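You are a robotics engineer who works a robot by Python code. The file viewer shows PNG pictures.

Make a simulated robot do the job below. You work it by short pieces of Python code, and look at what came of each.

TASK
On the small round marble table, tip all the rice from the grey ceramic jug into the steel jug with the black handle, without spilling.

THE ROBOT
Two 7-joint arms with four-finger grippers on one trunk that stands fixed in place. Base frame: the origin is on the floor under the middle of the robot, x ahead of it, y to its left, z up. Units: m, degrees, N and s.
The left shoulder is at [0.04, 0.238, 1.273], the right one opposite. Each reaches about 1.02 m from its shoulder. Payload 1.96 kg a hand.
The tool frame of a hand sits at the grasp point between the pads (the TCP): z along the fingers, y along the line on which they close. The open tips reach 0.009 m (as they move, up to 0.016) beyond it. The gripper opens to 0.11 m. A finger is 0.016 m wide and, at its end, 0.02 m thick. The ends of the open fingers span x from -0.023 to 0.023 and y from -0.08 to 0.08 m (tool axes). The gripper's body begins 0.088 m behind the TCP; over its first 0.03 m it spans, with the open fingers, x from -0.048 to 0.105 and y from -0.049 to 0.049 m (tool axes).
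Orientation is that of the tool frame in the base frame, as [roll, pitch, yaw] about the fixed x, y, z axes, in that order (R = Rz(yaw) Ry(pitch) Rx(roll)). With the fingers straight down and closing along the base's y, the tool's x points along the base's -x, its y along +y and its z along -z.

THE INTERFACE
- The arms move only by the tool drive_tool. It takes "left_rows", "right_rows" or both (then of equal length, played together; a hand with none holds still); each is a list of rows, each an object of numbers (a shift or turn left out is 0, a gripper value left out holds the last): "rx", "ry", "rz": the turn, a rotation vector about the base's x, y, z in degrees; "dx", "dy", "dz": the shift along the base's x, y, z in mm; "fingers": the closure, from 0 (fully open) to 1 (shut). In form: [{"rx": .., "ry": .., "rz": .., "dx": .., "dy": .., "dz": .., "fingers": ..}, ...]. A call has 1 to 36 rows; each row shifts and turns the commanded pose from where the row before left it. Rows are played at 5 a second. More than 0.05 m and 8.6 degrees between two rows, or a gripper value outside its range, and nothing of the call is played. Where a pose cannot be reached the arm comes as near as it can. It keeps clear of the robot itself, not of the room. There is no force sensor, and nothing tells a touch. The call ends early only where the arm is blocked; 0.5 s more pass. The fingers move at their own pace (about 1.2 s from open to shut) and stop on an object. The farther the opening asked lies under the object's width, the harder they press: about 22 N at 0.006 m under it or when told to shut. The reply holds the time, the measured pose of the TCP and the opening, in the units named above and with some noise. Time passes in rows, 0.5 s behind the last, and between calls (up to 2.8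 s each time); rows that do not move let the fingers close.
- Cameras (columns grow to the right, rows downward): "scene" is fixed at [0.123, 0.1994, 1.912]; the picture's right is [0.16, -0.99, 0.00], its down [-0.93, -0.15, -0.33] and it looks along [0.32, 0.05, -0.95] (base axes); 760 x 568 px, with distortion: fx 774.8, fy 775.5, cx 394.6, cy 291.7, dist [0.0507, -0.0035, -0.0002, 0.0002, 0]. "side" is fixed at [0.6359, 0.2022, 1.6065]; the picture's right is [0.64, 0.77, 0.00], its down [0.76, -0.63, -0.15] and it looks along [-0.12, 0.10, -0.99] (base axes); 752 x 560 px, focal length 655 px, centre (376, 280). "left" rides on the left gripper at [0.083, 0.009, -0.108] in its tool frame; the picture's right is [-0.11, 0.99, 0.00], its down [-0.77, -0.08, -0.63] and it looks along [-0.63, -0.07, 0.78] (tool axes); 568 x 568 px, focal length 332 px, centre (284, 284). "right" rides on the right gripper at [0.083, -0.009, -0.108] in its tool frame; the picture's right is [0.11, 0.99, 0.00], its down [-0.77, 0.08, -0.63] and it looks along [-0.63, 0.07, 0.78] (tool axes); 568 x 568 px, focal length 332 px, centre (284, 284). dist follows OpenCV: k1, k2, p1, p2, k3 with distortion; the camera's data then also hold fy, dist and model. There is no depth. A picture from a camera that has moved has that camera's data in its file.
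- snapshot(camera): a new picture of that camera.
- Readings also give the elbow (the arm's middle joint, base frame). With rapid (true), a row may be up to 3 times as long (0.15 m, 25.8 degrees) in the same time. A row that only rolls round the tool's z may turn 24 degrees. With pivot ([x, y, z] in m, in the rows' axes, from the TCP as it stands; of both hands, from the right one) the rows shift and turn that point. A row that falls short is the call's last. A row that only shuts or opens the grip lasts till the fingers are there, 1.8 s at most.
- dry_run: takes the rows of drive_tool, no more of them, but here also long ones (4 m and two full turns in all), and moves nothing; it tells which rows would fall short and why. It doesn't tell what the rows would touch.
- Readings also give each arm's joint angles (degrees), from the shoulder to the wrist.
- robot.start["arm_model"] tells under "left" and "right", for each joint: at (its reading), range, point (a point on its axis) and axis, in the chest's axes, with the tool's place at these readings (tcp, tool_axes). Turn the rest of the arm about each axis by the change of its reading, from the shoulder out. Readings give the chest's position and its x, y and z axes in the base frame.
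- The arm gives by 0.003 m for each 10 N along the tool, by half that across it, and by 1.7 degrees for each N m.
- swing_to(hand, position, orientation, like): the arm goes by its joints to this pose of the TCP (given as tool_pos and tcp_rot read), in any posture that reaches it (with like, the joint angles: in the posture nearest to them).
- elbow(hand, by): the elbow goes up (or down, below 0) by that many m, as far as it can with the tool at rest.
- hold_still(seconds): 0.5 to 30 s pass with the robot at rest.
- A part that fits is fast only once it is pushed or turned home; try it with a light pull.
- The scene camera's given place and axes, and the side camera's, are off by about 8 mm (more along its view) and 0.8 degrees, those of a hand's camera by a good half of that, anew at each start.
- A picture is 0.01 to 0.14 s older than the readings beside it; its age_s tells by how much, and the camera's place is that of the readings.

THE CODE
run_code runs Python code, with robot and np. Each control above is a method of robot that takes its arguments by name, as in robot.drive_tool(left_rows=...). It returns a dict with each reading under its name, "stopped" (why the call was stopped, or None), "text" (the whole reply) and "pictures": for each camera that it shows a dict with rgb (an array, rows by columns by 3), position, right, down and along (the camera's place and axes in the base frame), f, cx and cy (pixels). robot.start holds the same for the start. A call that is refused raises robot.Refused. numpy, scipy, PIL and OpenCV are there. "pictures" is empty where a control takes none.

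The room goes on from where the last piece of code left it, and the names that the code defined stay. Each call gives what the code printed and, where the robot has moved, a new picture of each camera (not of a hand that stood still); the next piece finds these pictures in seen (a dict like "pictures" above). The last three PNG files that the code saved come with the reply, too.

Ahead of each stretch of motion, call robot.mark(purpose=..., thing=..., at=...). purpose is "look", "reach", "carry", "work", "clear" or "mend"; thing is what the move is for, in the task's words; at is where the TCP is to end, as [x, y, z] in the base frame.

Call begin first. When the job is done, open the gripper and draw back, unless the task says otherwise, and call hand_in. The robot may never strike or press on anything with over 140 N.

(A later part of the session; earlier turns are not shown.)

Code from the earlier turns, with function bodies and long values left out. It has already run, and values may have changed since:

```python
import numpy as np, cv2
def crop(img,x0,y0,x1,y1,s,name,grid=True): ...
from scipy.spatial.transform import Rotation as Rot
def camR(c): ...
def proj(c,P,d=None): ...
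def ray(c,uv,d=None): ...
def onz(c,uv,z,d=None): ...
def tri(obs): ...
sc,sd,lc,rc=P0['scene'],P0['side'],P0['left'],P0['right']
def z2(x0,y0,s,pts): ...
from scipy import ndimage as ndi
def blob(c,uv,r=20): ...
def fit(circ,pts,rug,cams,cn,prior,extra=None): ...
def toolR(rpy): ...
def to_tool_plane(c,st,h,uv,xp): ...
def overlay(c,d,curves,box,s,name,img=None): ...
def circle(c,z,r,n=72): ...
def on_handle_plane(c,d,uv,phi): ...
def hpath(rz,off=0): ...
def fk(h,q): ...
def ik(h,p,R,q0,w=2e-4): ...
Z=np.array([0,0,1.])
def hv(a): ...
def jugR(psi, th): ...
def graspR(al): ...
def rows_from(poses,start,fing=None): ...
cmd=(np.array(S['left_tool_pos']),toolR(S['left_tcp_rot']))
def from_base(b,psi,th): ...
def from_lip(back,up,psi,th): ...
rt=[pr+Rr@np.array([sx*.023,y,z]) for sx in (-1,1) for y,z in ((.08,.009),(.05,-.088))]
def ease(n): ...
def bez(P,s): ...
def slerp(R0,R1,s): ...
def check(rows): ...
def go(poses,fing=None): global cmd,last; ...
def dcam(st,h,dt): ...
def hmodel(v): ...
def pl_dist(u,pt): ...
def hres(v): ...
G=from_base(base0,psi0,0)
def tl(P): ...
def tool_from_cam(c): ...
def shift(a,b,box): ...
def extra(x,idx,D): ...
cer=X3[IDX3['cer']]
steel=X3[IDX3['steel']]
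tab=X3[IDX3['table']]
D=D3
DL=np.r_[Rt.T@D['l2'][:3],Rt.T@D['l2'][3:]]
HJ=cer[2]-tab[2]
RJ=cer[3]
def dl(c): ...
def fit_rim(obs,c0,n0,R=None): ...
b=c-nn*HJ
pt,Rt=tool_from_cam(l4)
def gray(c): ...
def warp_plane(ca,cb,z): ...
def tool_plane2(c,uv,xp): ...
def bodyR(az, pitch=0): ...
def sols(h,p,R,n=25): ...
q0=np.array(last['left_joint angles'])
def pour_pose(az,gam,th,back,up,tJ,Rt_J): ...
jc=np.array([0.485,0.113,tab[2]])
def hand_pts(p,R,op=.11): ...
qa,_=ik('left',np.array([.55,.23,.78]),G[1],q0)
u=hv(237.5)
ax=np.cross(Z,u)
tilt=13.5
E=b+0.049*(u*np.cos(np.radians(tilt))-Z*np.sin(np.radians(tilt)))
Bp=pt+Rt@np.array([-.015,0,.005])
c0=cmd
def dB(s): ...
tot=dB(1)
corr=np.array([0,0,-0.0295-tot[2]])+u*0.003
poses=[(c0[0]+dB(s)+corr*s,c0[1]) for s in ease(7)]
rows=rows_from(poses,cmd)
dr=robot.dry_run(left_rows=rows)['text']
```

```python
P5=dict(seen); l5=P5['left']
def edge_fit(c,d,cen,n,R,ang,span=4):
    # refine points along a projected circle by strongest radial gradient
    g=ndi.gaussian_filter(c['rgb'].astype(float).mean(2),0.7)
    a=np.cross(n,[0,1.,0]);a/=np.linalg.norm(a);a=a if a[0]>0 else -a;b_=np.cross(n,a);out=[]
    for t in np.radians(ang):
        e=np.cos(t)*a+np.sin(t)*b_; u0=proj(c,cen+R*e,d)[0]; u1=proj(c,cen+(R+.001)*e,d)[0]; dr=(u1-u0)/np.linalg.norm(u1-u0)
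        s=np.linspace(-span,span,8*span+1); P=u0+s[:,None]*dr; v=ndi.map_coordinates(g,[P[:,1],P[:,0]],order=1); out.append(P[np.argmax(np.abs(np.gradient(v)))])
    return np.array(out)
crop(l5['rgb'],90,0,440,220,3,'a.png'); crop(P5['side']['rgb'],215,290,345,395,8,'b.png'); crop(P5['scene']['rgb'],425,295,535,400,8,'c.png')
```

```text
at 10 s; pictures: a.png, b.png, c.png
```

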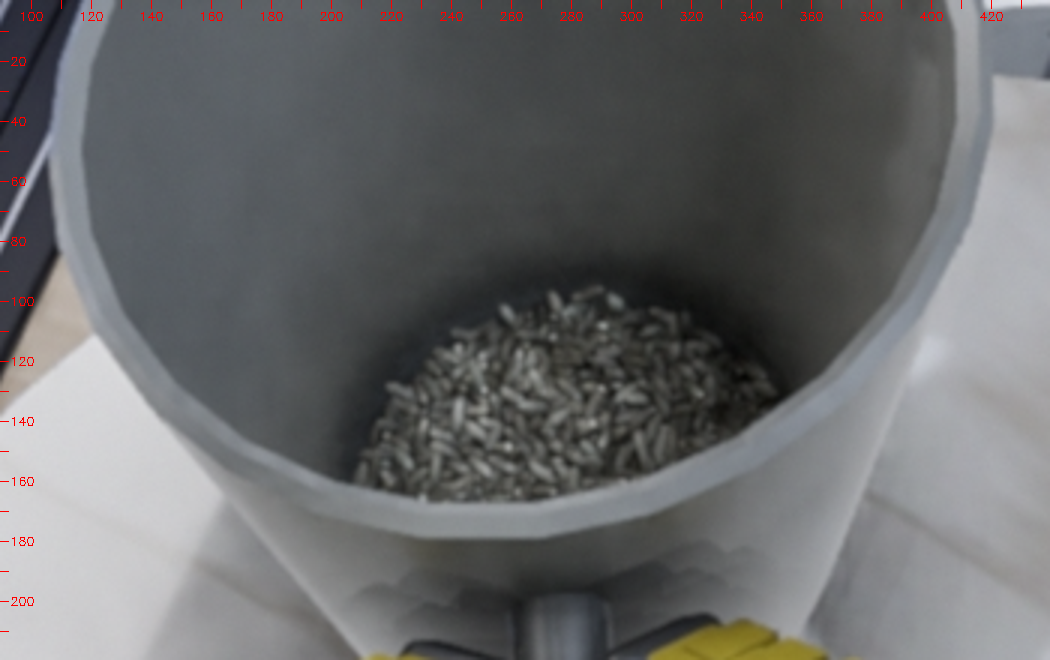

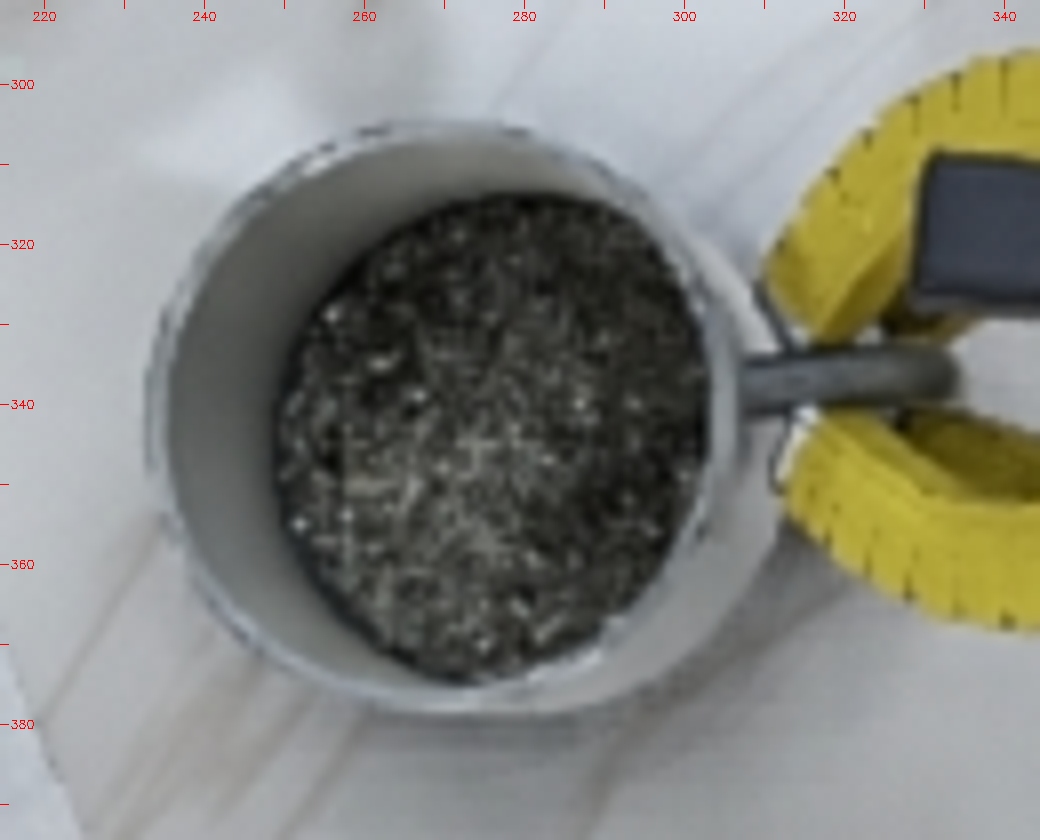

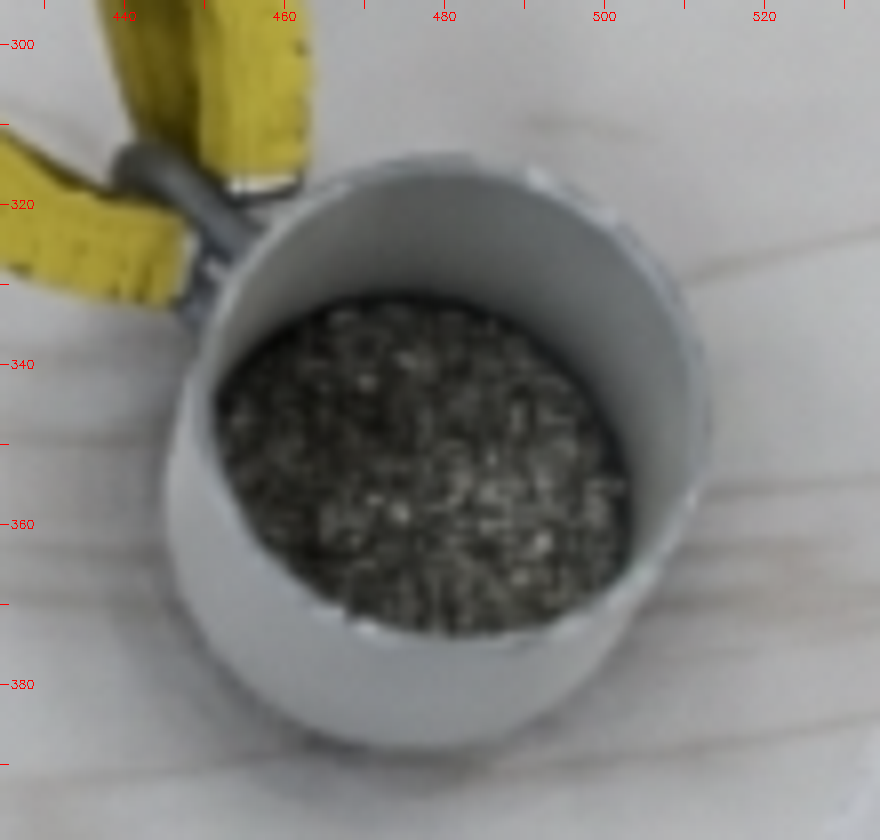

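```python
obs=[(l5,dl(l5),z2(90,0,3,[(63,40),(49,140),(62,260),(120,365),(200,452),(305,510),(430,537),(550,537),(650,516),(770,455),(865,378),(935,285),(978,190),(993,80)])),
     (P5['side'],D['side'],z2(215,290,8,[(440,118),(330,145),(235,205),(165,310),(144,420),(170,540),(240,640),(340,700),(450,712),(550,688),(650,615),(710,520),(730,410),(708,290),(645,195),(550,135)])),
     (P5['scene'],D['scene'],z2(425,295,8,[(450,152),(350,170),(270,222),(210,310),(195,400),(220,510),(290,595),(370,635),(470,648),(570,628),(660,565),(708,470),(712,390),(685,290),(620,208),(540,166)]))]
c,nn,e=fit_rim(obs,np.array([.484,.113,.645]),Z); print(np.round(c,4),np.round(nn,3),e)
jc=np.array([c[0],c[1],tab[2]])
AZ=15; PITCH=5; ZT=0.582
RB=bodyR(AZ,PITCH); gB=np.array([jc[0],jc[1],ZT])+hv(AZ)*0.0
preB=gB-hv(AZ)*0.085+Z*0.02
q0=np.array(last['left_joint angles'])
qa,_=ik('left',np.array([.55,.22,.72]),cmd[1],q0); qb,_=ik('left',np.array([.40,.10,.70]),RB,np.array([0,15,-55,85,-70,-70,-50.]))
def ori(s): 
    R=fk('left',qa+(qb-qa)*s)[1]; return R
Ea=cmd[1]@ori(0).T; Eb=RB@ori(1).T
N=35; ss=ease(N)*0.55+0.45*np.arange(1,N+1)/N
CP=[cmd[0],cmd[0]-cmd[1][:,2]*.15,np.array([.49,.28,.80]),np.array([.37,.15,.76]),preB-hv(AZ)*.03+Z*.07,preB]
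def sm(x): x=np.clip(x,0,1); return x*x*(3-2*x)
tt=np.arange(1,N+1)/N
so=np.clip((tt-0.06)/0.88,0,1); so=0.5*so+0.5*sm(so)
poses=[(bez(CP,s),slerp(Ea,Eb,o_)@ori(o_)) for s,o_ in zip(ss,so)]
def dist_cyl(P,c,r,z0,z1):
    dr=np.hypot(P[:,0]-c[0],P[:,1]-c[1])-r; dz=np.maximum(P[:,2]-z1,z0-P[:,2]); return (np.hypot(np.maximum(dr,0),np.maximum(dz,0))+np.minimum(np.maximum(dr,dz),0)).min()
fing=[0.55*(1-sm((t-.2)/.5)) for t in tt]
q=q0.copy()
for i,((p,R),f) in enumerate(zip(poses,fing)):
    q,er=ik('left',p,R,q); P=fk('left',q)[2]; Hh=hand_pts(p,R,.11*(1-f))
    if i%2==0: print(i,np.round(p,3),np.round(R[:,2],2),np.round(q),round(er,3),'low',round(Hh[:,2].min(),3),'cer',round(dist_cyl(Hh,jc,.055,.525,.645),3),'steel',round(dist_cyl(np.r_[Hh,P[5:6]],steel,.09,.525,.641),3),'R',round(min(np.linalg.norm(Hh-t,axis=1).min() for t in rt),2),'elb',np.round(P[3],2),'wr',np.round(P[5],2))
posesT=[cmd]+poses; fingT=[0.55]+fing
rows=rows_from(posesT,cmd,fingT); print(check(rows)); print(robot.dry_run(left_rows=rows)['text'])
```

```text
[0.482  0.1131 0.645 ] [0.015 0.008 1.   ] 0.6342908479037437
0 [0.534 0.184 0.618] [-0.42 -0.6  -0.68] [  41.   17.  -51.   31.  122. -105.   85.] 0.0 low 0.593 cer 0.025 steel 0.03 R 0.19 elb [0.34 0.34 0.96] wr [0.63 0.32 0.77]
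2 [0.541 0.199 0.636] [-0.42 -0.56 -0.71] [  42.   19.  -51.   36.  122. -107.   87.] 0.0 low 0.61 cer 0.036 steel 0.03 R 0.18 elb [0.34 0.36 0.97] wr [0.64 0.33 0.8 ]
4 [0.546 0.213 0.657] [-0.43 -0.46 -0.78] [  42.   23.  -54.   46.  119. -108.   88.] 0.0 low 0.631 cer 0.042 steel 0.055 R 0.17 elb [0.34 0.39 0.98] wr [0.64 0.32 0.83]
6 [0.545 0.226 0.679] [-0.42 -0.33 -0.84] [  43.   26.  -56.   57.  115. -111.   88.] 0.0 low 0.654 cer 0.052 steel 0.079 R 0.15 elb [0.33 0.41 0.99] wr [0.64 0.3  0.87]
8 [0.537 0.234 0.701] [-0.39 -0.18 -0.9 ] [  43.   29.  -59.   68.  110. -114.   87.] 0.0 low 0.679 cer 0.063 steel 0.077 R 0.15 elb [0.33 0.43 0.99] wr [0.63 0.27 0.91]
10 [0.522 0.237 0.72 ] [-0.32 -0.01 -0.95] [  44.   31.  -63.   80.  105. -119.   86.] 0.0 low 0.701 cer 0.069 steel 0.089 R 0.13 elb [0.32 0.44 1.  ] wr [0.6  0.24 0.94]
12 [0.502 0.232 0.735] [-0.21  0.15 -0.97] [  44.   33.  -67.   91.  100. -124.   84.] 0.0 low 0.712 cer 0.068 steel 0.107 R 0.11 elb [0.32 0.45 1.  ] wr [0.55 0.2  0.95]
14 [0.479 0.22  0.742] [-0.07  0.28 -0.96] [  44.   33.  -73.  101.   94. -130.   81.] 0.0 low 0.713 cer 0.068 steel 0.128 R 0.11 elb [0.32 0.45 1.  ] wr [0.49 0.16 0.96]
16 [0.454 0.203 0.743] [ 0.1   0.39 -0.92] [  43.   31.  -80.  108.   88. -138.   78.] 0.0 low 0.704 cer 0.061 steel 0.152 R 0.12 elb [0.32 0.44 0.99] wr [0.43 0.11 0.95]
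18 [0.431 0.182 0.736] [ 0.28  0.45 -0.85] [  42.   28.  -89.  112.   82. -146.   75.] 0.0 low 0.687 cer 0.064 steel 0.181 R 0.14 elb [0.32 0.42 0.97] wr [0.37 0.08 0.93]
20 [0.412 0.159 0.724] [ 0.45  0.48 -0.75] [  41.   24.  -98.  112.   76. -154.   71.] 0.0 low 0.666 cer 0.077 steel 0.208 R 0.2 elb [0.31 0.39 0.96] wr [0.31 0.05 0.9 ]
22 [0.399 0.138 0.706] [ 0.61  0.47 -0.64] [  40.   20. -107.  109.   70. -160.   67.] 0.0 low 0.645 cer 0.082 steel 0.236 R 0.21 elb [0.31 0.36 0.94] wr [0.26 0.03 0.85]
24 [0.39  0.12  0.686] [ 0.74  0.43 -0.52] [  40.   16. -116.  103.   65. -164.   62.] 0.0 low 0.627 cer 0.056 steel 0.265 R 0.22 elb [0.31 0.33 0.93] wr [0.22 0.02 0.8 ]
26 [0.387 0.106 0.666] [ 0.84  0.39 -0.39] [  38.   12. -122.   95.   59. -164.   54.] 0.0 low 0.612 cer 0.042 steel 0.271 R 0.25 elb [0.3  0.3  0.92] wr [0.2  0.02 0.75]
28 [0.388 0.097 0.645] [ 0.9   0.34 -0.27] [  38.    8. -130.   86.   56. -164.   49.] 0.0 low 0.602 cer 0.05 steel 0.263 R 0.27 elb [0.3  0.27 0.91] wr [0.18 0.02 0.71]
30 [0.391 0.092 0.628] [ 0.94  0.29 -0.16] [  37.    3. -137.   77.   56. -163.   45.] 0.0 low 0.59 cer 0.05 steel 0.256 R 0.3 elb [0.29 0.24 0.91] wr [0.18 0.03 0.67]
32 [0.396 0.091 0.613] [ 0.96  0.26 -0.09] [  37.   -0. -143.   69.   56. -160.   41.] 0.0 low 0.573 cer 0.054 steel 0.25 R 0.32 elb [0.28 0.22 0.9 ] wr [0.18 0.03 0.63]
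34 [0.4   0.091 0.602] [ 0.96  0.26 -0.09] [  37.   -2. -146.   66.   56. -155.   40.] 0.0 low 0.562 cer 0.052 steel 0.246 R 0.33 elb [0.28 0.2  0.9 ] wr [0.18 0.03 0.62]
(np.float64(16.10076046172393), np.float64(10.021884608217679))
every row is in reach
at 11 s; pictures: scene, side
```

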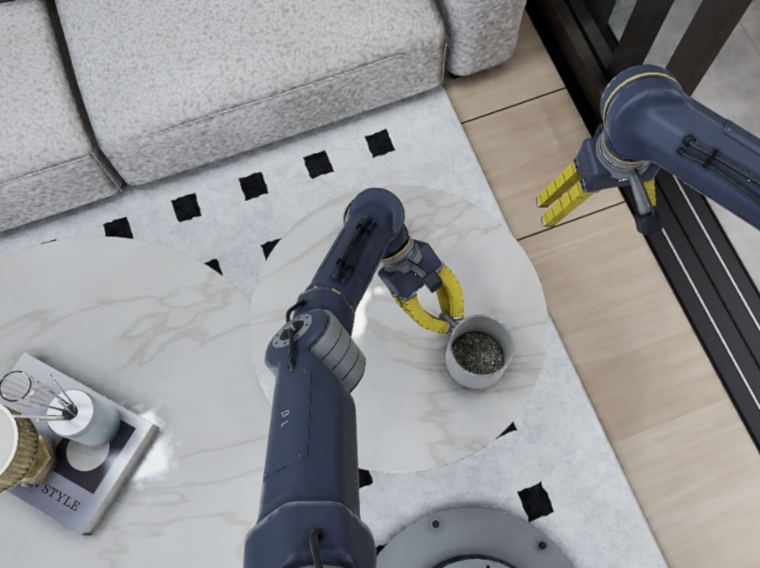

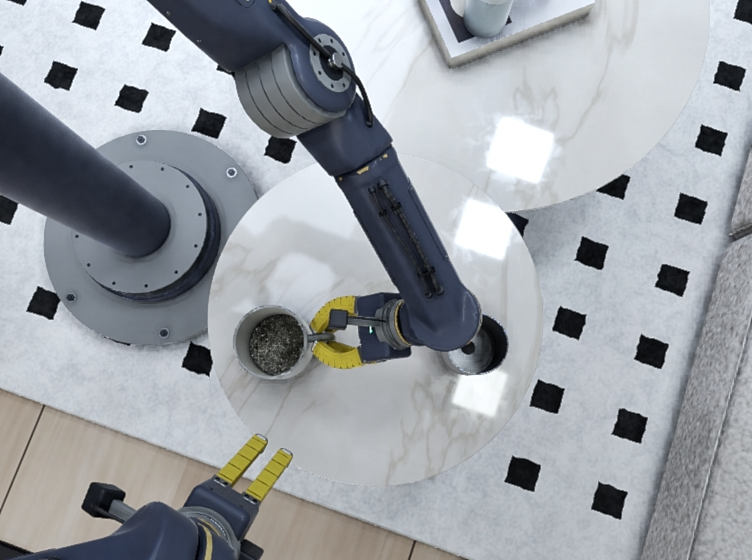

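```python
qgB,_=ik('left',gB,RB,np.array([8,8,-58,55,-75,-85,-25.])); print('grasp posture',np.round(qgB),np.round(fk('left',qgB)[2][3],2))
def sim_swing(qa,qb,verbose=False,op=.11):
    out=[]
    for s in np.linspace(0,1,21):
        p,R,P=fk('left',qa+(qb-qa)*s); Hh=hand_pts(p,R,op)
        out.append((p[2],Hh[:,2].min(),dist_cyl(np.r_[Hh,[p]],jc,.055,.525,.645),dist_cyl(np.r_[Hh,[p]],steel,.09,.525,.641),min(np.linalg.norm(np.r_[Hh,P[5:6]]-t,axis=1).min() for t in rt),np.hypot(*P[5][:2]),np.hypot(*P[3][:2])))
        if verbose: print(np.round(p,3),np.round(R[:,2],2),np.round(out[-1],3))
    return np.round(np.min(out,0),3)
for pa,oa in (([.52,.27,.80],.3),([.50,.28,.80],.45),([.48,.27,.78],.55),([.46,.26,.76],.65)):
    Ra=Ea@ori(oa); q=q0.copy()
    for s in np.linspace(0,1,8): q,er=ik('left',bez([cmd[0],cmd[0]-cmd[1][:,2]*.12,pa],s),Ea@ori(oa*s),q)
    for pb,pit in (([.385,.09,.66],8),([.385,.10,.72],15),([.37,.12,.70],20)):
        qb2,er2=ik('left',np.array(pb),bodyR(AZ,pit),qgB)
        print(pa,oa,np.round(Ra[:,2],2),np.round(q),pb,np.round(qb2),'minz,low,cer,steel,right,wr,elb',sim_swing(q,qb2))
```

```text
grasp posture [  5.   5. -57.  54. -69. -81. -29.] [0.1  0.25 0.83]
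[0.52, 0.27, 0.8] 0.3 [-0.24  0.1  -0.96] [  50.   38.  -67.   93.  112. -128.   88.] [0.385, 0.09, 0.66] [ -7.  11. -58.  84. -63. -85. -48.] minz,low,cer,steel,right,wr,elb [ 0.619  0.552 -0.006  0.03   0.121  0.17   0.299]
[0.52, 0.27, 0.8] 0.3 [-0.24  0.1  -0.96] [  50.   38.  -67.   93.  112. -128.   88.] [0.385, 0.1, 0.72] [ -8.  16. -58. 103. -49. -88. -63.] minz,low,cer,steel,right,wr,elb [0.648 0.587 0.01  0.057 0.119 0.178 0.335]
[0.52, 0.27, 0.8] 0.3 [-0.24  0.1  -0.96] [  50.   38.  -67.   93.  112. -128.   88.] [0.37, 0.12, 0.7] [ -9.  19. -58. 104. -43. -87. -64.] minz,low,cer,steel,right,wr,elb [0.639 0.581 0.014 0.054 0.121 0.175 0.356]
[0.5, 0.28, 0.8] 0.45 [ 0.03  0.35 -0.93] [  49.   40.  -74.  108.   96. -134.   72.] [0.385, 0.09, 0.66] [ -7.  11. -58.  84. -63. -85. -48.] minz,low,cer,steel,right,wr,elb [0.653 0.588 0.008 0.092 0.129 0.17  0.299]
[0.5, 0.28, 0.8] 0.45 [ 0.03  0.35 -0.93] [  49.   40.  -74.  108.   96. -134.   72.] [0.385, 0.1, 0.72] [ -8.  16. -58. 103. -49. -88. -63.] minz,low,cer,steel,right,wr,elb [0.686 0.622 0.034 0.115 0.124 0.178 0.335]
[0.5, 0.28, 0.8] 0.45 [ 0.03  0.35 -0.93] [  49.   40.  -74.  108.   96. -134.   72.] [0.37, 0.12, 0.7] [ -9.  19. -58. 104. -43. -87. -64.] minz,low,cer,steel,right,wr,elb [0.674 0.614 0.032 0.111 0.131 0.175 0.356]
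[0.48, 0.27, 0.78] 0.55 [ 0.25  0.44 -0.86] [  45.   39.  -81.  114.   80. -137.   60.] [0.385, 0.09, 0.66] [ -7.  11. -58.  84. -63. -85. -48.] minz,low,cer,steel,right,wr,elb [0.66  0.606 0.019 0.131 0.13  0.17  0.299]
[0.48, 0.27, 0.78] 0.55 [ 0.25  0.44 -0.86] [  45.   39.  -81.  114.   80. -137.   60.] [0.385, 0.1, 0.72] [ -8.  16. -58. 103. -49. -88. -63.] minz,low,cer,steel,right,wr,elb [0.702 0.638 0.039 0.146 0.134 0.178 0.335]
[0.48, 0.27, 0.78] 0.55 [ 0.25  0.44 -0.86] [  45.   39.  -81.  114.   80. -137.   60.] [0.37, 0.12, 0.7] [ -9.  19. -58. 104. -43. -87. -64.] minz,low,cer,steel,right,wr,elb [0.689 0.63  0.045 0.143 0.137 0.175 0.356]
[0.46, 0.26, 0.76] 0.65 [ 0.47  0.48 -0.74] [  43.   38.  -92.  117.   62. -138.   48.] [0.385, 0.09, 0.66] [ -7.  11. -58.  84. -63. -85. -48.] minz,low,cer,steel,right,wr,elb [0.66  0.622 0.027 0.162 0.17  0.17  0.299]
[0.46, 0.26, 0.76] 0.65 [ 0.47  0.48 -0.74] [  43.   38.  -92.  117.   62. -138.   48.] [0.385, 0.1, 0.72] [ -8.  16. -58. 103. -49. -88. -63.] minz,low,cer,steel,right,wr,elb [0.713 0.65  0.042 0.165 0.169 0.178 0.335]
[0.46, 0.26, 0.76] 0.65 [ 0.47  0.48 -0.74] [  43.   38.  -92.  117.   62. -138.   48.] [0.37, 0.12, 0.7] [ -9.  19. -58. 104. -43. -87. -64.] minz,low,cer,steel,right,wr,elb [0.699 0.641 0.056 0.165 0.172 0.175 0.356]
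at 11 s; pictures: none, as the robot has not moved
```

```python
pa=np.array([.45,.28,.78]); oa=0.6
N=19; tt=np.arange(1,N+1)/N; ss=0.5*tt+0.5*sm(tt)
so=np.clip((tt-0.10)/0.90,0,1); so=0.7*so+0.3*sm(so)
CP=[cmd[0],cmd[0]-cmd[1][:,2]*.11,np.array([.52,.28,.78]),pa]
poses=[cmd]+[(bez(CP,s),Ea@ori(oa*o_)) for s,o_ in zip(ss,so)]
fing=[0.6]+[0.6*(1-sm((t-.3)/.6)) for t in tt]
q=q0.copy(); m=[]
for (p,R),f in zip(poses,fing):
    q,er=ik('left',p,R,q); P=fk('left',q)[2]; Hh=hand_pts(p,R,.11*(1-f)); m.append((dist_cyl(Hh,jc,.055,.525,.645),dist_cyl(np.r_[Hh,P[5:6]],steel,.09,.525,.641),min(np.linalg.norm(np.r_[Hh,P[5:6]]-t,axis=1).min() for t in rt),-er))
print(np.round(np.array(m).T,3),np.round(q))
rows=rows_from(poses,cmd,fing); print(check(rows)); dr=robot.dry_run(left_rows=rows)['text']; print(dr)
if 'every row' in dr and check(rows)[1]<8.6:
    robot.mark(purpose='mend',thing='grey ceramic jug',at=[float(v) for v in gB])
    r=go(poses,fing)
    pb=np.array([.37,.12,.72]); Rb=bodyR(AZ,15)
    qb2,_=ik('left',pb,Rb,qgB); chk=sim_swing(np.array(r['left_joint angles']),qb2); print(np.round(qb2),chk)
    if r['stopped'] is None and chk[2]>0.04 and chk[0]>0.68:
        try:
            r=robot.swing_to(hand='left',position=[float(v) for v in pb],orientation=[float(v) for v in Rot.from_matrix(Rb).as_euler('xyz',degrees=True)],like=[float(v) for v in qb2])
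            last=r; cmd=(pb,Rb); print(r['text'])
        except robot.Refused as ex: print('refused',ex)
```

```text
[[ 0.017  0.023  0.03   0.032  0.035  0.04   0.047  0.056  0.066  0.075
   0.082  0.085  0.089  0.093  0.097  0.103  0.111  0.12   0.129  0.137]
 [ 0.03   0.031  0.025  0.035  0.048  0.063  0.074  0.068  0.068  0.075
   0.085  0.098  0.111  0.124  0.136  0.147  0.156  0.164  0.171  0.176]
 [ 0.191  0.189  0.188  0.183  0.176  0.163  0.154  0.148  0.148  0.145
   0.129  0.122  0.12   0.124  0.138  0.158  0.161  0.163  0.168  0.176]
 [-0.    -0.    -0.    -0.    -0.    -0.    -0.    -0.    -0.    -0.
  -0.    -0.    -0.    -0.    -0.    -0.    -0.    -0.    -0.    -0.   ]] [  42.   41.  -84.  121.   72. -141.   56.]
(np.float64(16.713857010560645), np.float64(9.989820498936732))
every row is in reach
at 11 s; pictures: scene, side
```

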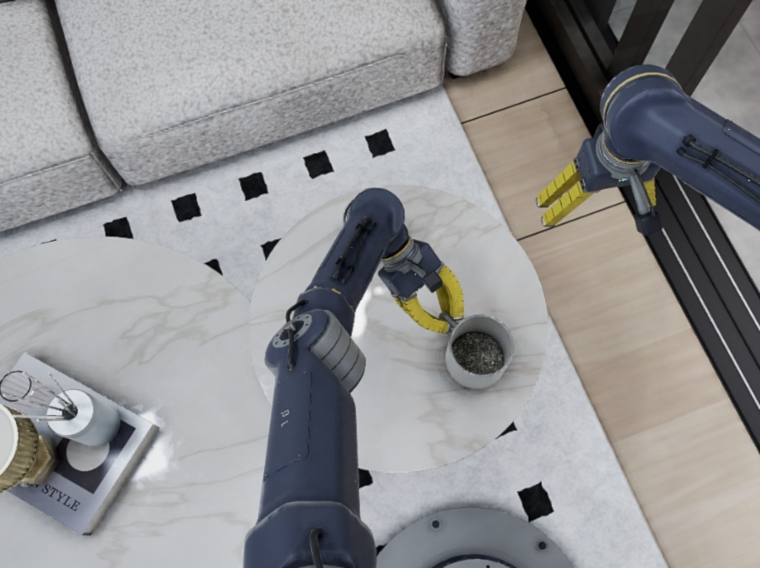

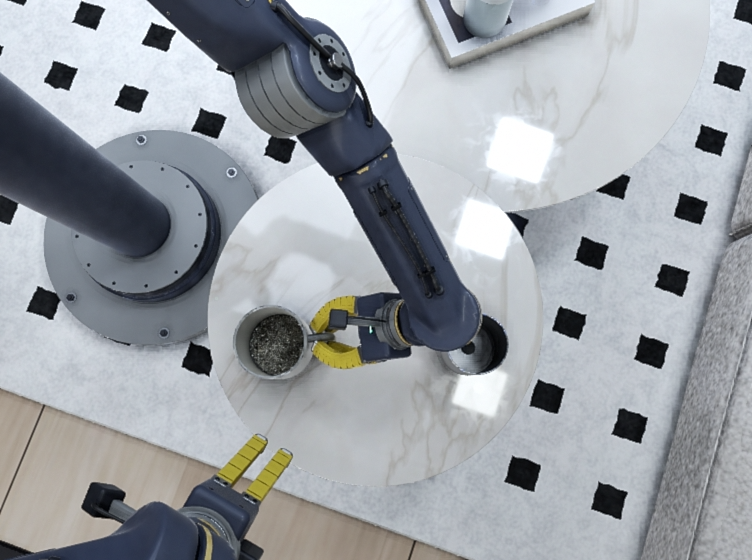

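```python
N=23; tt=np.arange(1,N+1)/N; ss=0.5*tt+0.5*sm(tt)
so=np.clip((tt-0.10)/0.90,0,1); so=0.75*so+0.25*sm(so)
poses=[cmd]+[(bez(CP,s),Ea@ori(oa*o_)) for s,o_ in zip(ss,so)]
fing=[0.6]+[0.6*(1-sm((t-.3)/.6)) for t in tt]
rows=rows_from(poses,cmd,fing); print(check(rows)); dr=robot.dry_run(left_rows=rows)['text']; print(dr)
if 'every row' in dr and check(rows)[1]<8.6:
    robot.mark(purpose='mend',thing='grey ceramic jug',at=[float(v) for v in gB])
    r=go(poses,fing)
    pb=np.array([.37,.12,.72]); Rb=bodyR(AZ,15)
    qb2,_=ik('left',pb,Rb,qgB); chk=sim_swing(np.array(r['left_joint angles']),qb2); print(np.round(qb2),chk)
    if r['stopped'] is None and chk[2]>0.04 and chk[0]>0.68:
        try:
            r=robot.swing_to(hand='left',position=[float(v) for v in pb],orientation=[float(v) for v in Rot.from_matrix(Rb).as_euler('xyz',degrees=True)],like=[float(v) for v in qb2])
            last=r; cmd=(pb,Rb); print(r['text'])
        except robot.Refused as ex: print('refused',ex)
```

```text
(np.float64(13.816472402905598), np.float64(8.074092324110888))
every row is in reach
t 16.2 stopped None pos [0.4494, 0.2791, 0.7806] err mm [-0.6 -0.9  0.6] rot err [-0.02  0.03  0.11] open 0.1096 q [41.7, 41.1, -83.8, 120.8, 72.3, -141.2, 56.0]
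[-10.  19. -58. 105. -49. -88. -62.] [0.711 0.649 0.066 0.166 0.173 0.17  0.355]
t: 20.0
left_tool_pos: [0.3695, 0.1194, 0.7193]
left_tcp_rot: [-179.2, -75.0, 14.3]
left_opening: 0.1096
left_joint angles: [-10.5, 18.1, -56.6, 104.9, -50.1, -86.4, -63.5]
left_elbow: [-0.0191, 0.3442, 0.8481]
right_tool_pos: [0.6418, -0.0005, 0.9134]
right_tcp_rot: [180.0, -0.1, -159.0]
right_opening: 0.11
right_joint angles: [71.2, 11.2, -78.7, 76.7, 107.6, -113.3, 79.4]
right_elbow: [0.4583, -0.2957, 1.1383]
chest position: [0.0017, 0.0005, 1.2737]
chest axes: [[1.0, 0.0, 0.0], [0.0, 1.0, 0.0], [0.0, 0.0, 1.0]]
at 20 s; pictures: scene, left, side
```

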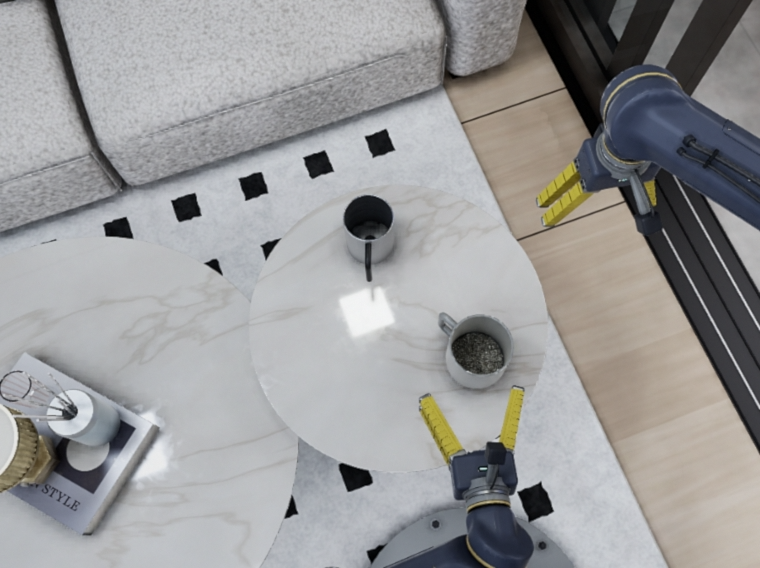

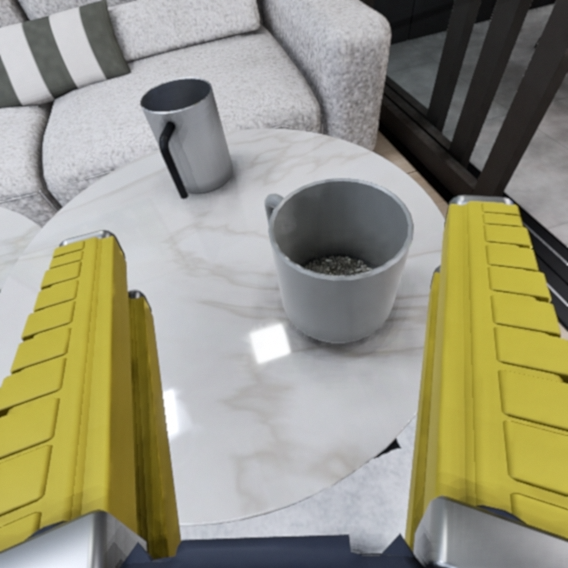

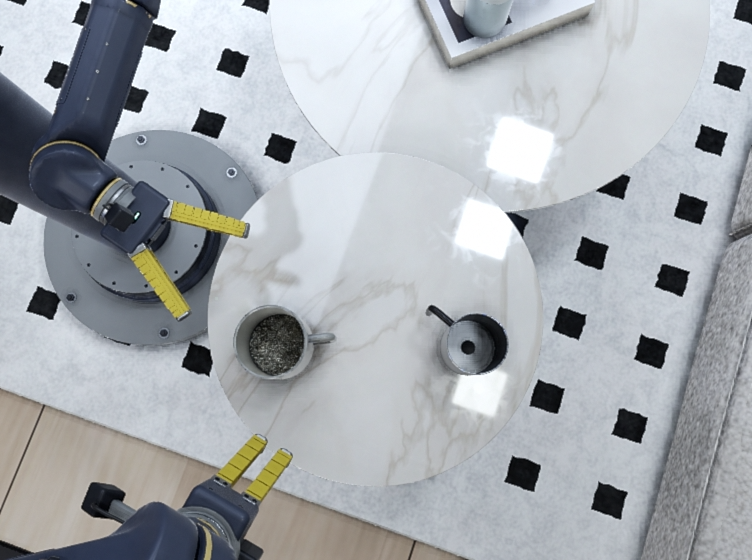

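```python
P6=dict(seen); l6=P6['left']
print('shift',shift(P5['side']['rgb'],P6['side']['rgb'],(228,300,295,385)),shift(sd['rgb'],P6['side']['rgb'],(420,300,515,380)))
cur=[(circle(jc,cer[2],RJ),(255,0,0)),(circle(jc,tab[2]+.008,RJ-.001),(0,255,0)),(circle(steel,steel[2],steel[3]),(255,0,0)),(circle(steel,tab[2],steel[4]),(0,255,0)),(circle(tab,tab[2],tab[3],200),(255,255,0))]
overlay(l6,dl(l6),cur,(250,165,430,355),5,'a.png');overlay(l6,dl(l6),cur,(125,65,255,210),6,'b.png');overlay(P6['side'],D['side'],cur,(215,290,345,395),8,'c.png')
```

```text
shift [0.13506484 0.17687523] [-0.01601461 -0.01536786]
at 20 s; pictures: a.png, b.png, c.png
```

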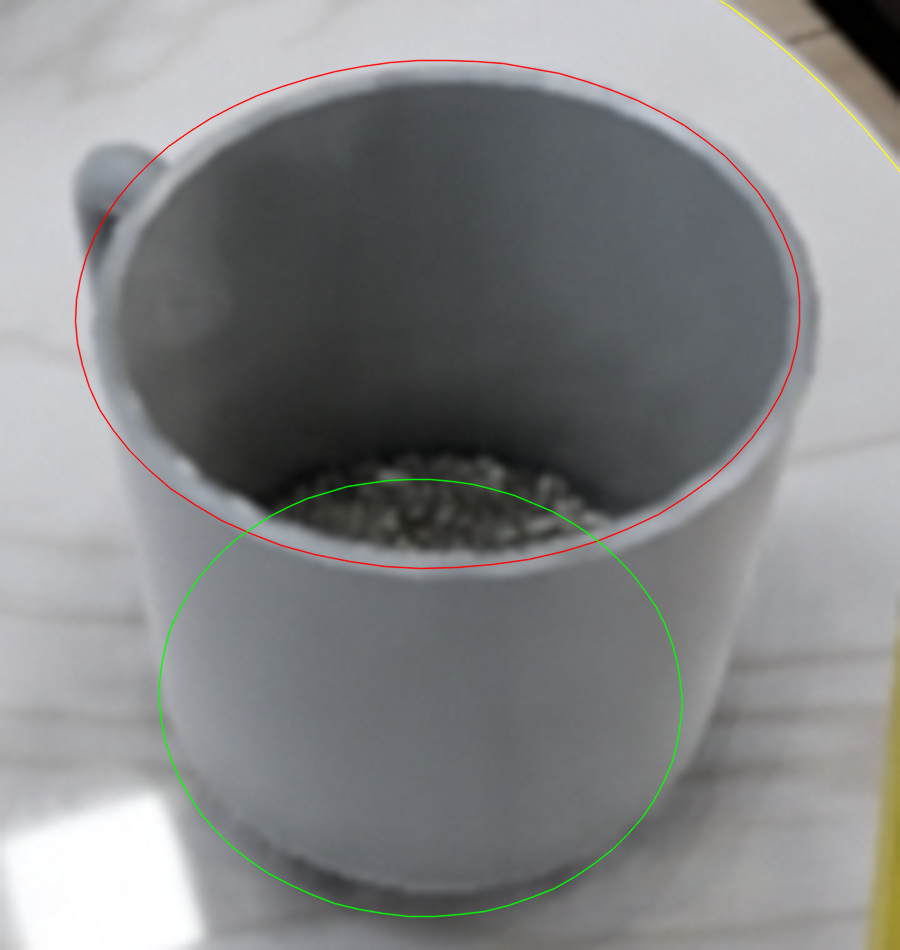

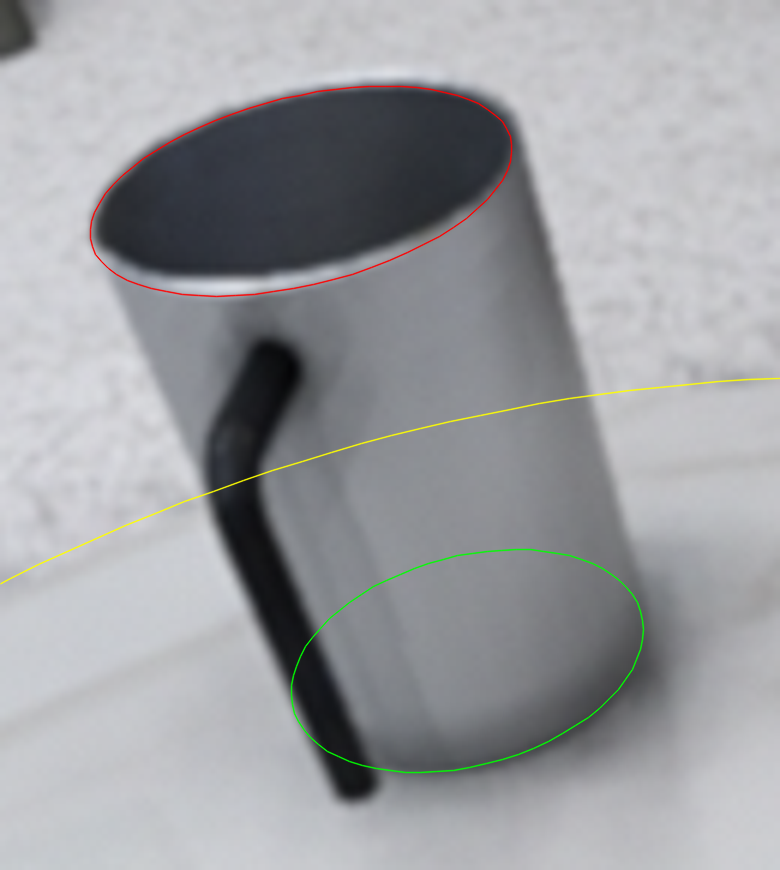

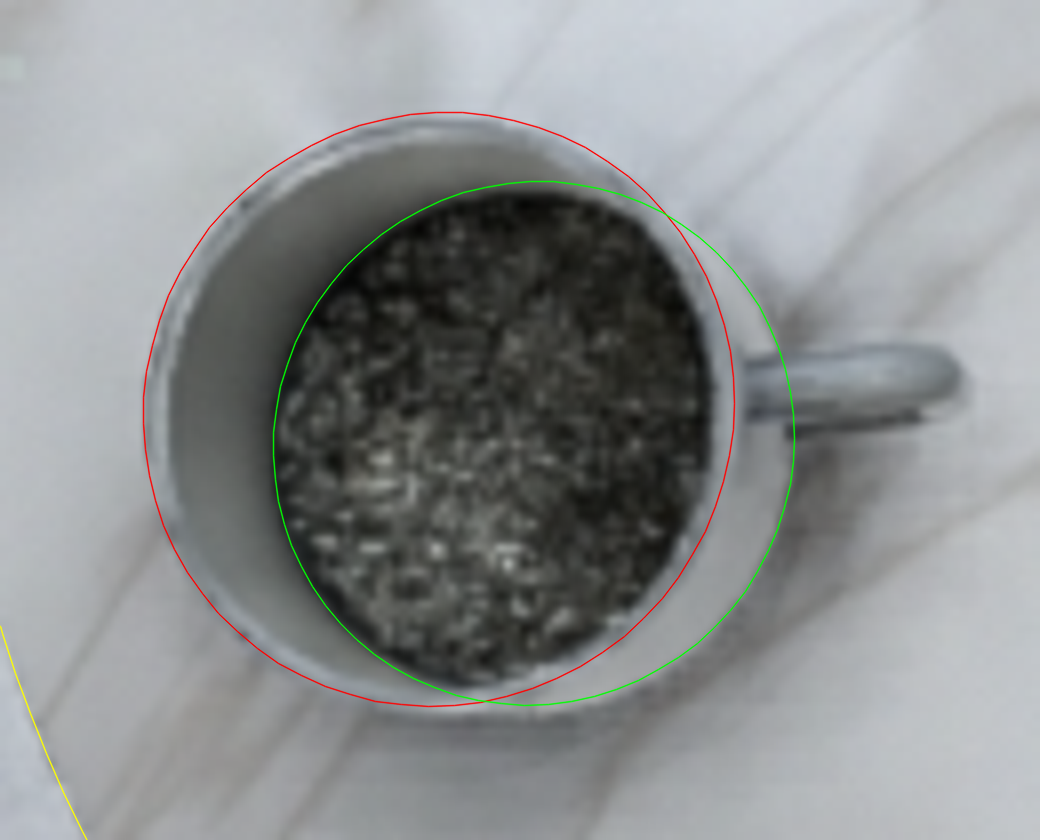

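```python
DL[1]-=0.0022
jc=np.array([0.483,0.112,tab[2]]); steel[2]=0.642
gB=np.array([jc[0],jc[1],ZT])-hv(AZ)*0.001
tJ=Z*(ZT-tab[2])
q=np.array(last['left_joint angles'])
chain=[(gB-hv(AZ)*.06+Z*.005,RB),(gB,RB),(gB+Z*.05,RB)]+[pour_pose(AZ,90,th,bk,up,tJ,PITCH) for th,bk,up in ((20,.07,.07),(60,.025,.05),(80,.017,.036),(100,.017,.026),(120,.014,.018),(140,.01,.018))]
for p,R in chain:
    q,er=ik('left',p,R,q); P=fk('left',q)[2]; print(np.round(p,3),np.round(q),round(er,3),'elb',np.round(P[3],2),'wr',np.round(P[5],2))
print(robot.dry_run(left_rows=rows_from(chain,cmd))['text'])
N=14; ss=ease(N)
CP=[cmd[0],np.array([.375,.095,.64]),gB-hv(AZ)*.10+Z*.0,gB-hv(AZ)*.06,gB]
poses=[(bez(CP,s),slerp(cmd[1],RB,sm(s*1.35))) for s in ss]
for p,R in poses:
    Hh=hand_pts(p,R); T=p+np.array([[x,sy*y,z] for x in(-.023,.023) for sy in(-1,1) for y,z in((.064,.009),(.0624,.003),(.05,-.027),(.038,-.056))])@R.T
    print(np.round(p,3),'low',round(Hh[:,2].min(),3),'gap',round(dist_cyl(T,jc,.0545,.525,.645),4))
rows=rows_from(poses,cmd); print(check(rows)); dr=robot.dry_run(left_rows=rows)['text']; print(dr)
if 'every row' in dr:
    robot.mark(purpose='reach',thing='grey ceramic jug',at=[float(v) for v in gB])
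    r=go(poses)
```

```text
[0.424 0.096 0.587] [  1.   6. -61.  60. -65. -88. -29.] 0.0 elb [0.07 0.26 0.83] wr [0.2  0.04 0.61]
[0.482 0.112 0.582] [  7.   6. -61.  54. -64. -83. -28.] 0.0 elb [0.11 0.26 0.84] wr [0.26 0.05 0.6 ]
[0.482 0.112 0.632] [  5.  10. -60.  70. -60. -84. -39.] 0.0 elb [0.09 0.29 0.84] wr [0.26 0.05 0.65]
[0.718 0.209 0.671] [ 27.  12. -58.  49. -60. -61. -17.] 0.0 elb [0.26 0.3  0.89] wr [0.5  0.16 0.69]
[0.709 0.243 0.706] [ 23.  18. -52.  61. -63. -56.  17.] 0.0 elb [0.23 0.35 0.89] wr [0.48 0.2  0.72]
[0.704 0.26  0.718] [ 21.  20. -50.  64. -66. -55.  37.] 0.0 elb [0.21 0.37 0.89] wr [0.48 0.22 0.72]
[0.7   0.277 0.73 ] [ 19.  22. -47.  66. -69. -54.  57.] 0.0 elb [0.2  0.38 0.88] wr [0.48 0.24 0.73]
[0.692 0.304 0.736] [ 18.  23. -45.  67. -73. -53.  80.] 0.0 elb [0.19 0.39 0.89] wr [0.47 0.26 0.73]
[0.684 0.334 0.741] [ 16.  25. -42.  68. -75. -53. 102.] 0.0 elb [0.18 0.41 0.89] wr [0.46 0.29 0.73]
every row is in reach
[0.37  0.119 0.715] low 0.69 gap 0.0706
[0.371 0.115 0.703] low 0.677 gap 0.0641
[0.373 0.11  0.684] low 0.659 gap 0.058
[0.376 0.104 0.663] low 0.636 gap 0.0566
[0.381 0.099 0.641] low 0.611 gap 0.0501
[0.388 0.096 0.621] low 0.588 gap 0.0455
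[0.398 0.094 0.605] low 0.569 gap 0.0409
[0.41  0.095 0.594] low 0.555 gap 0.0338
[0.425 0.098 0.587] low 0.547 gap 0.0251
[0.441 0.101 0.584] low 0.544 gap 0.017
[0.456 0.105 0.582] low 0.542 gap 0.0116
[0.47  0.108 0.582] low 0.542 gap 0.0085
[0.479 0.111 0.582] low 0.542 gap 0.0035
[0.482 0.112 0.582] low 0.542 gap 0.0018
(np.float64(22.92936630527591), np.float64(2.0483115874173894))
every row is in reach
t 23.2 stopped None pos [0.482, 0.1117, 0.5821] err mm [-0.  -0.   0.1] rot err [-0.04  0.09  0.  ] open 0.11 q [5.2, 5.2, -57.0, 54.6, -68.1, -80.7, -29.5]
at 23 s; pictures: scene, left, side
```

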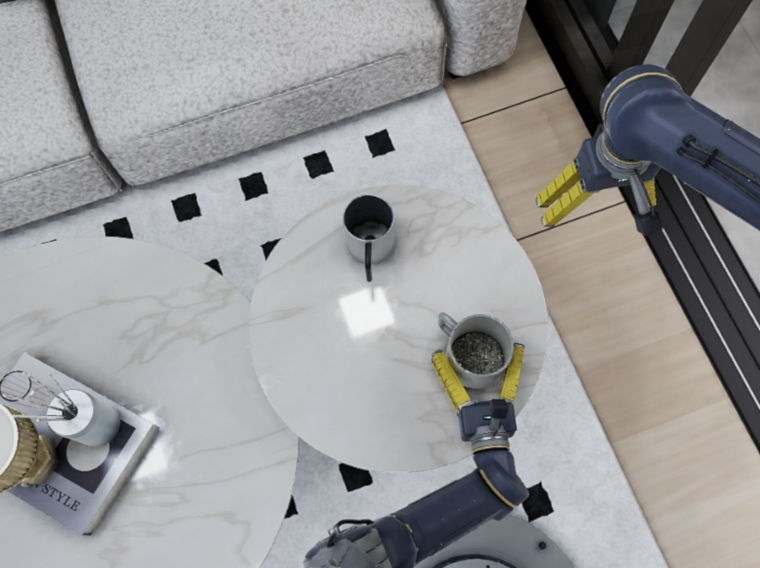

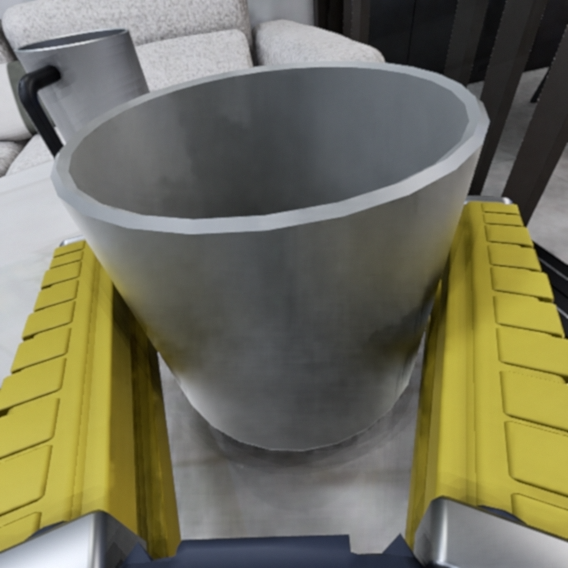

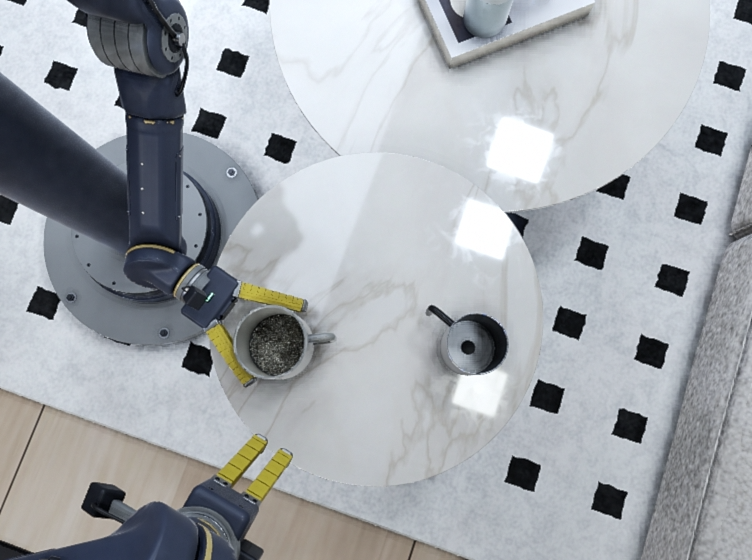

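```python
P7=dict(seen); l7=P7['left']
print('shift',shift(P6['side']['rgb'],P7['side']['rgb'],(250,320,300,372)))
cur=[(circle(jc,cer[2],RJ),(255,0,0)),(circle(jc,ZT+.02,RJ),(0,255,0)),(circle(jc,ZT-.02,RJ),(0,255,0)),(circle(steel,steel[2],steel[3]),(255,0,0))]
overlay(l7,dl(l7),cur,(0,0,568,568),2,'a.png'); crop(P7['side']['rgb'],195,270,345,400,7,'b.png'); crop(P7['scene']['rgb'],415,300,545,430,8,'c.png')
```

```text
shift [0.07527392 0.11235163]
at 23 s; pictures: a.png, b.png, c.png
```

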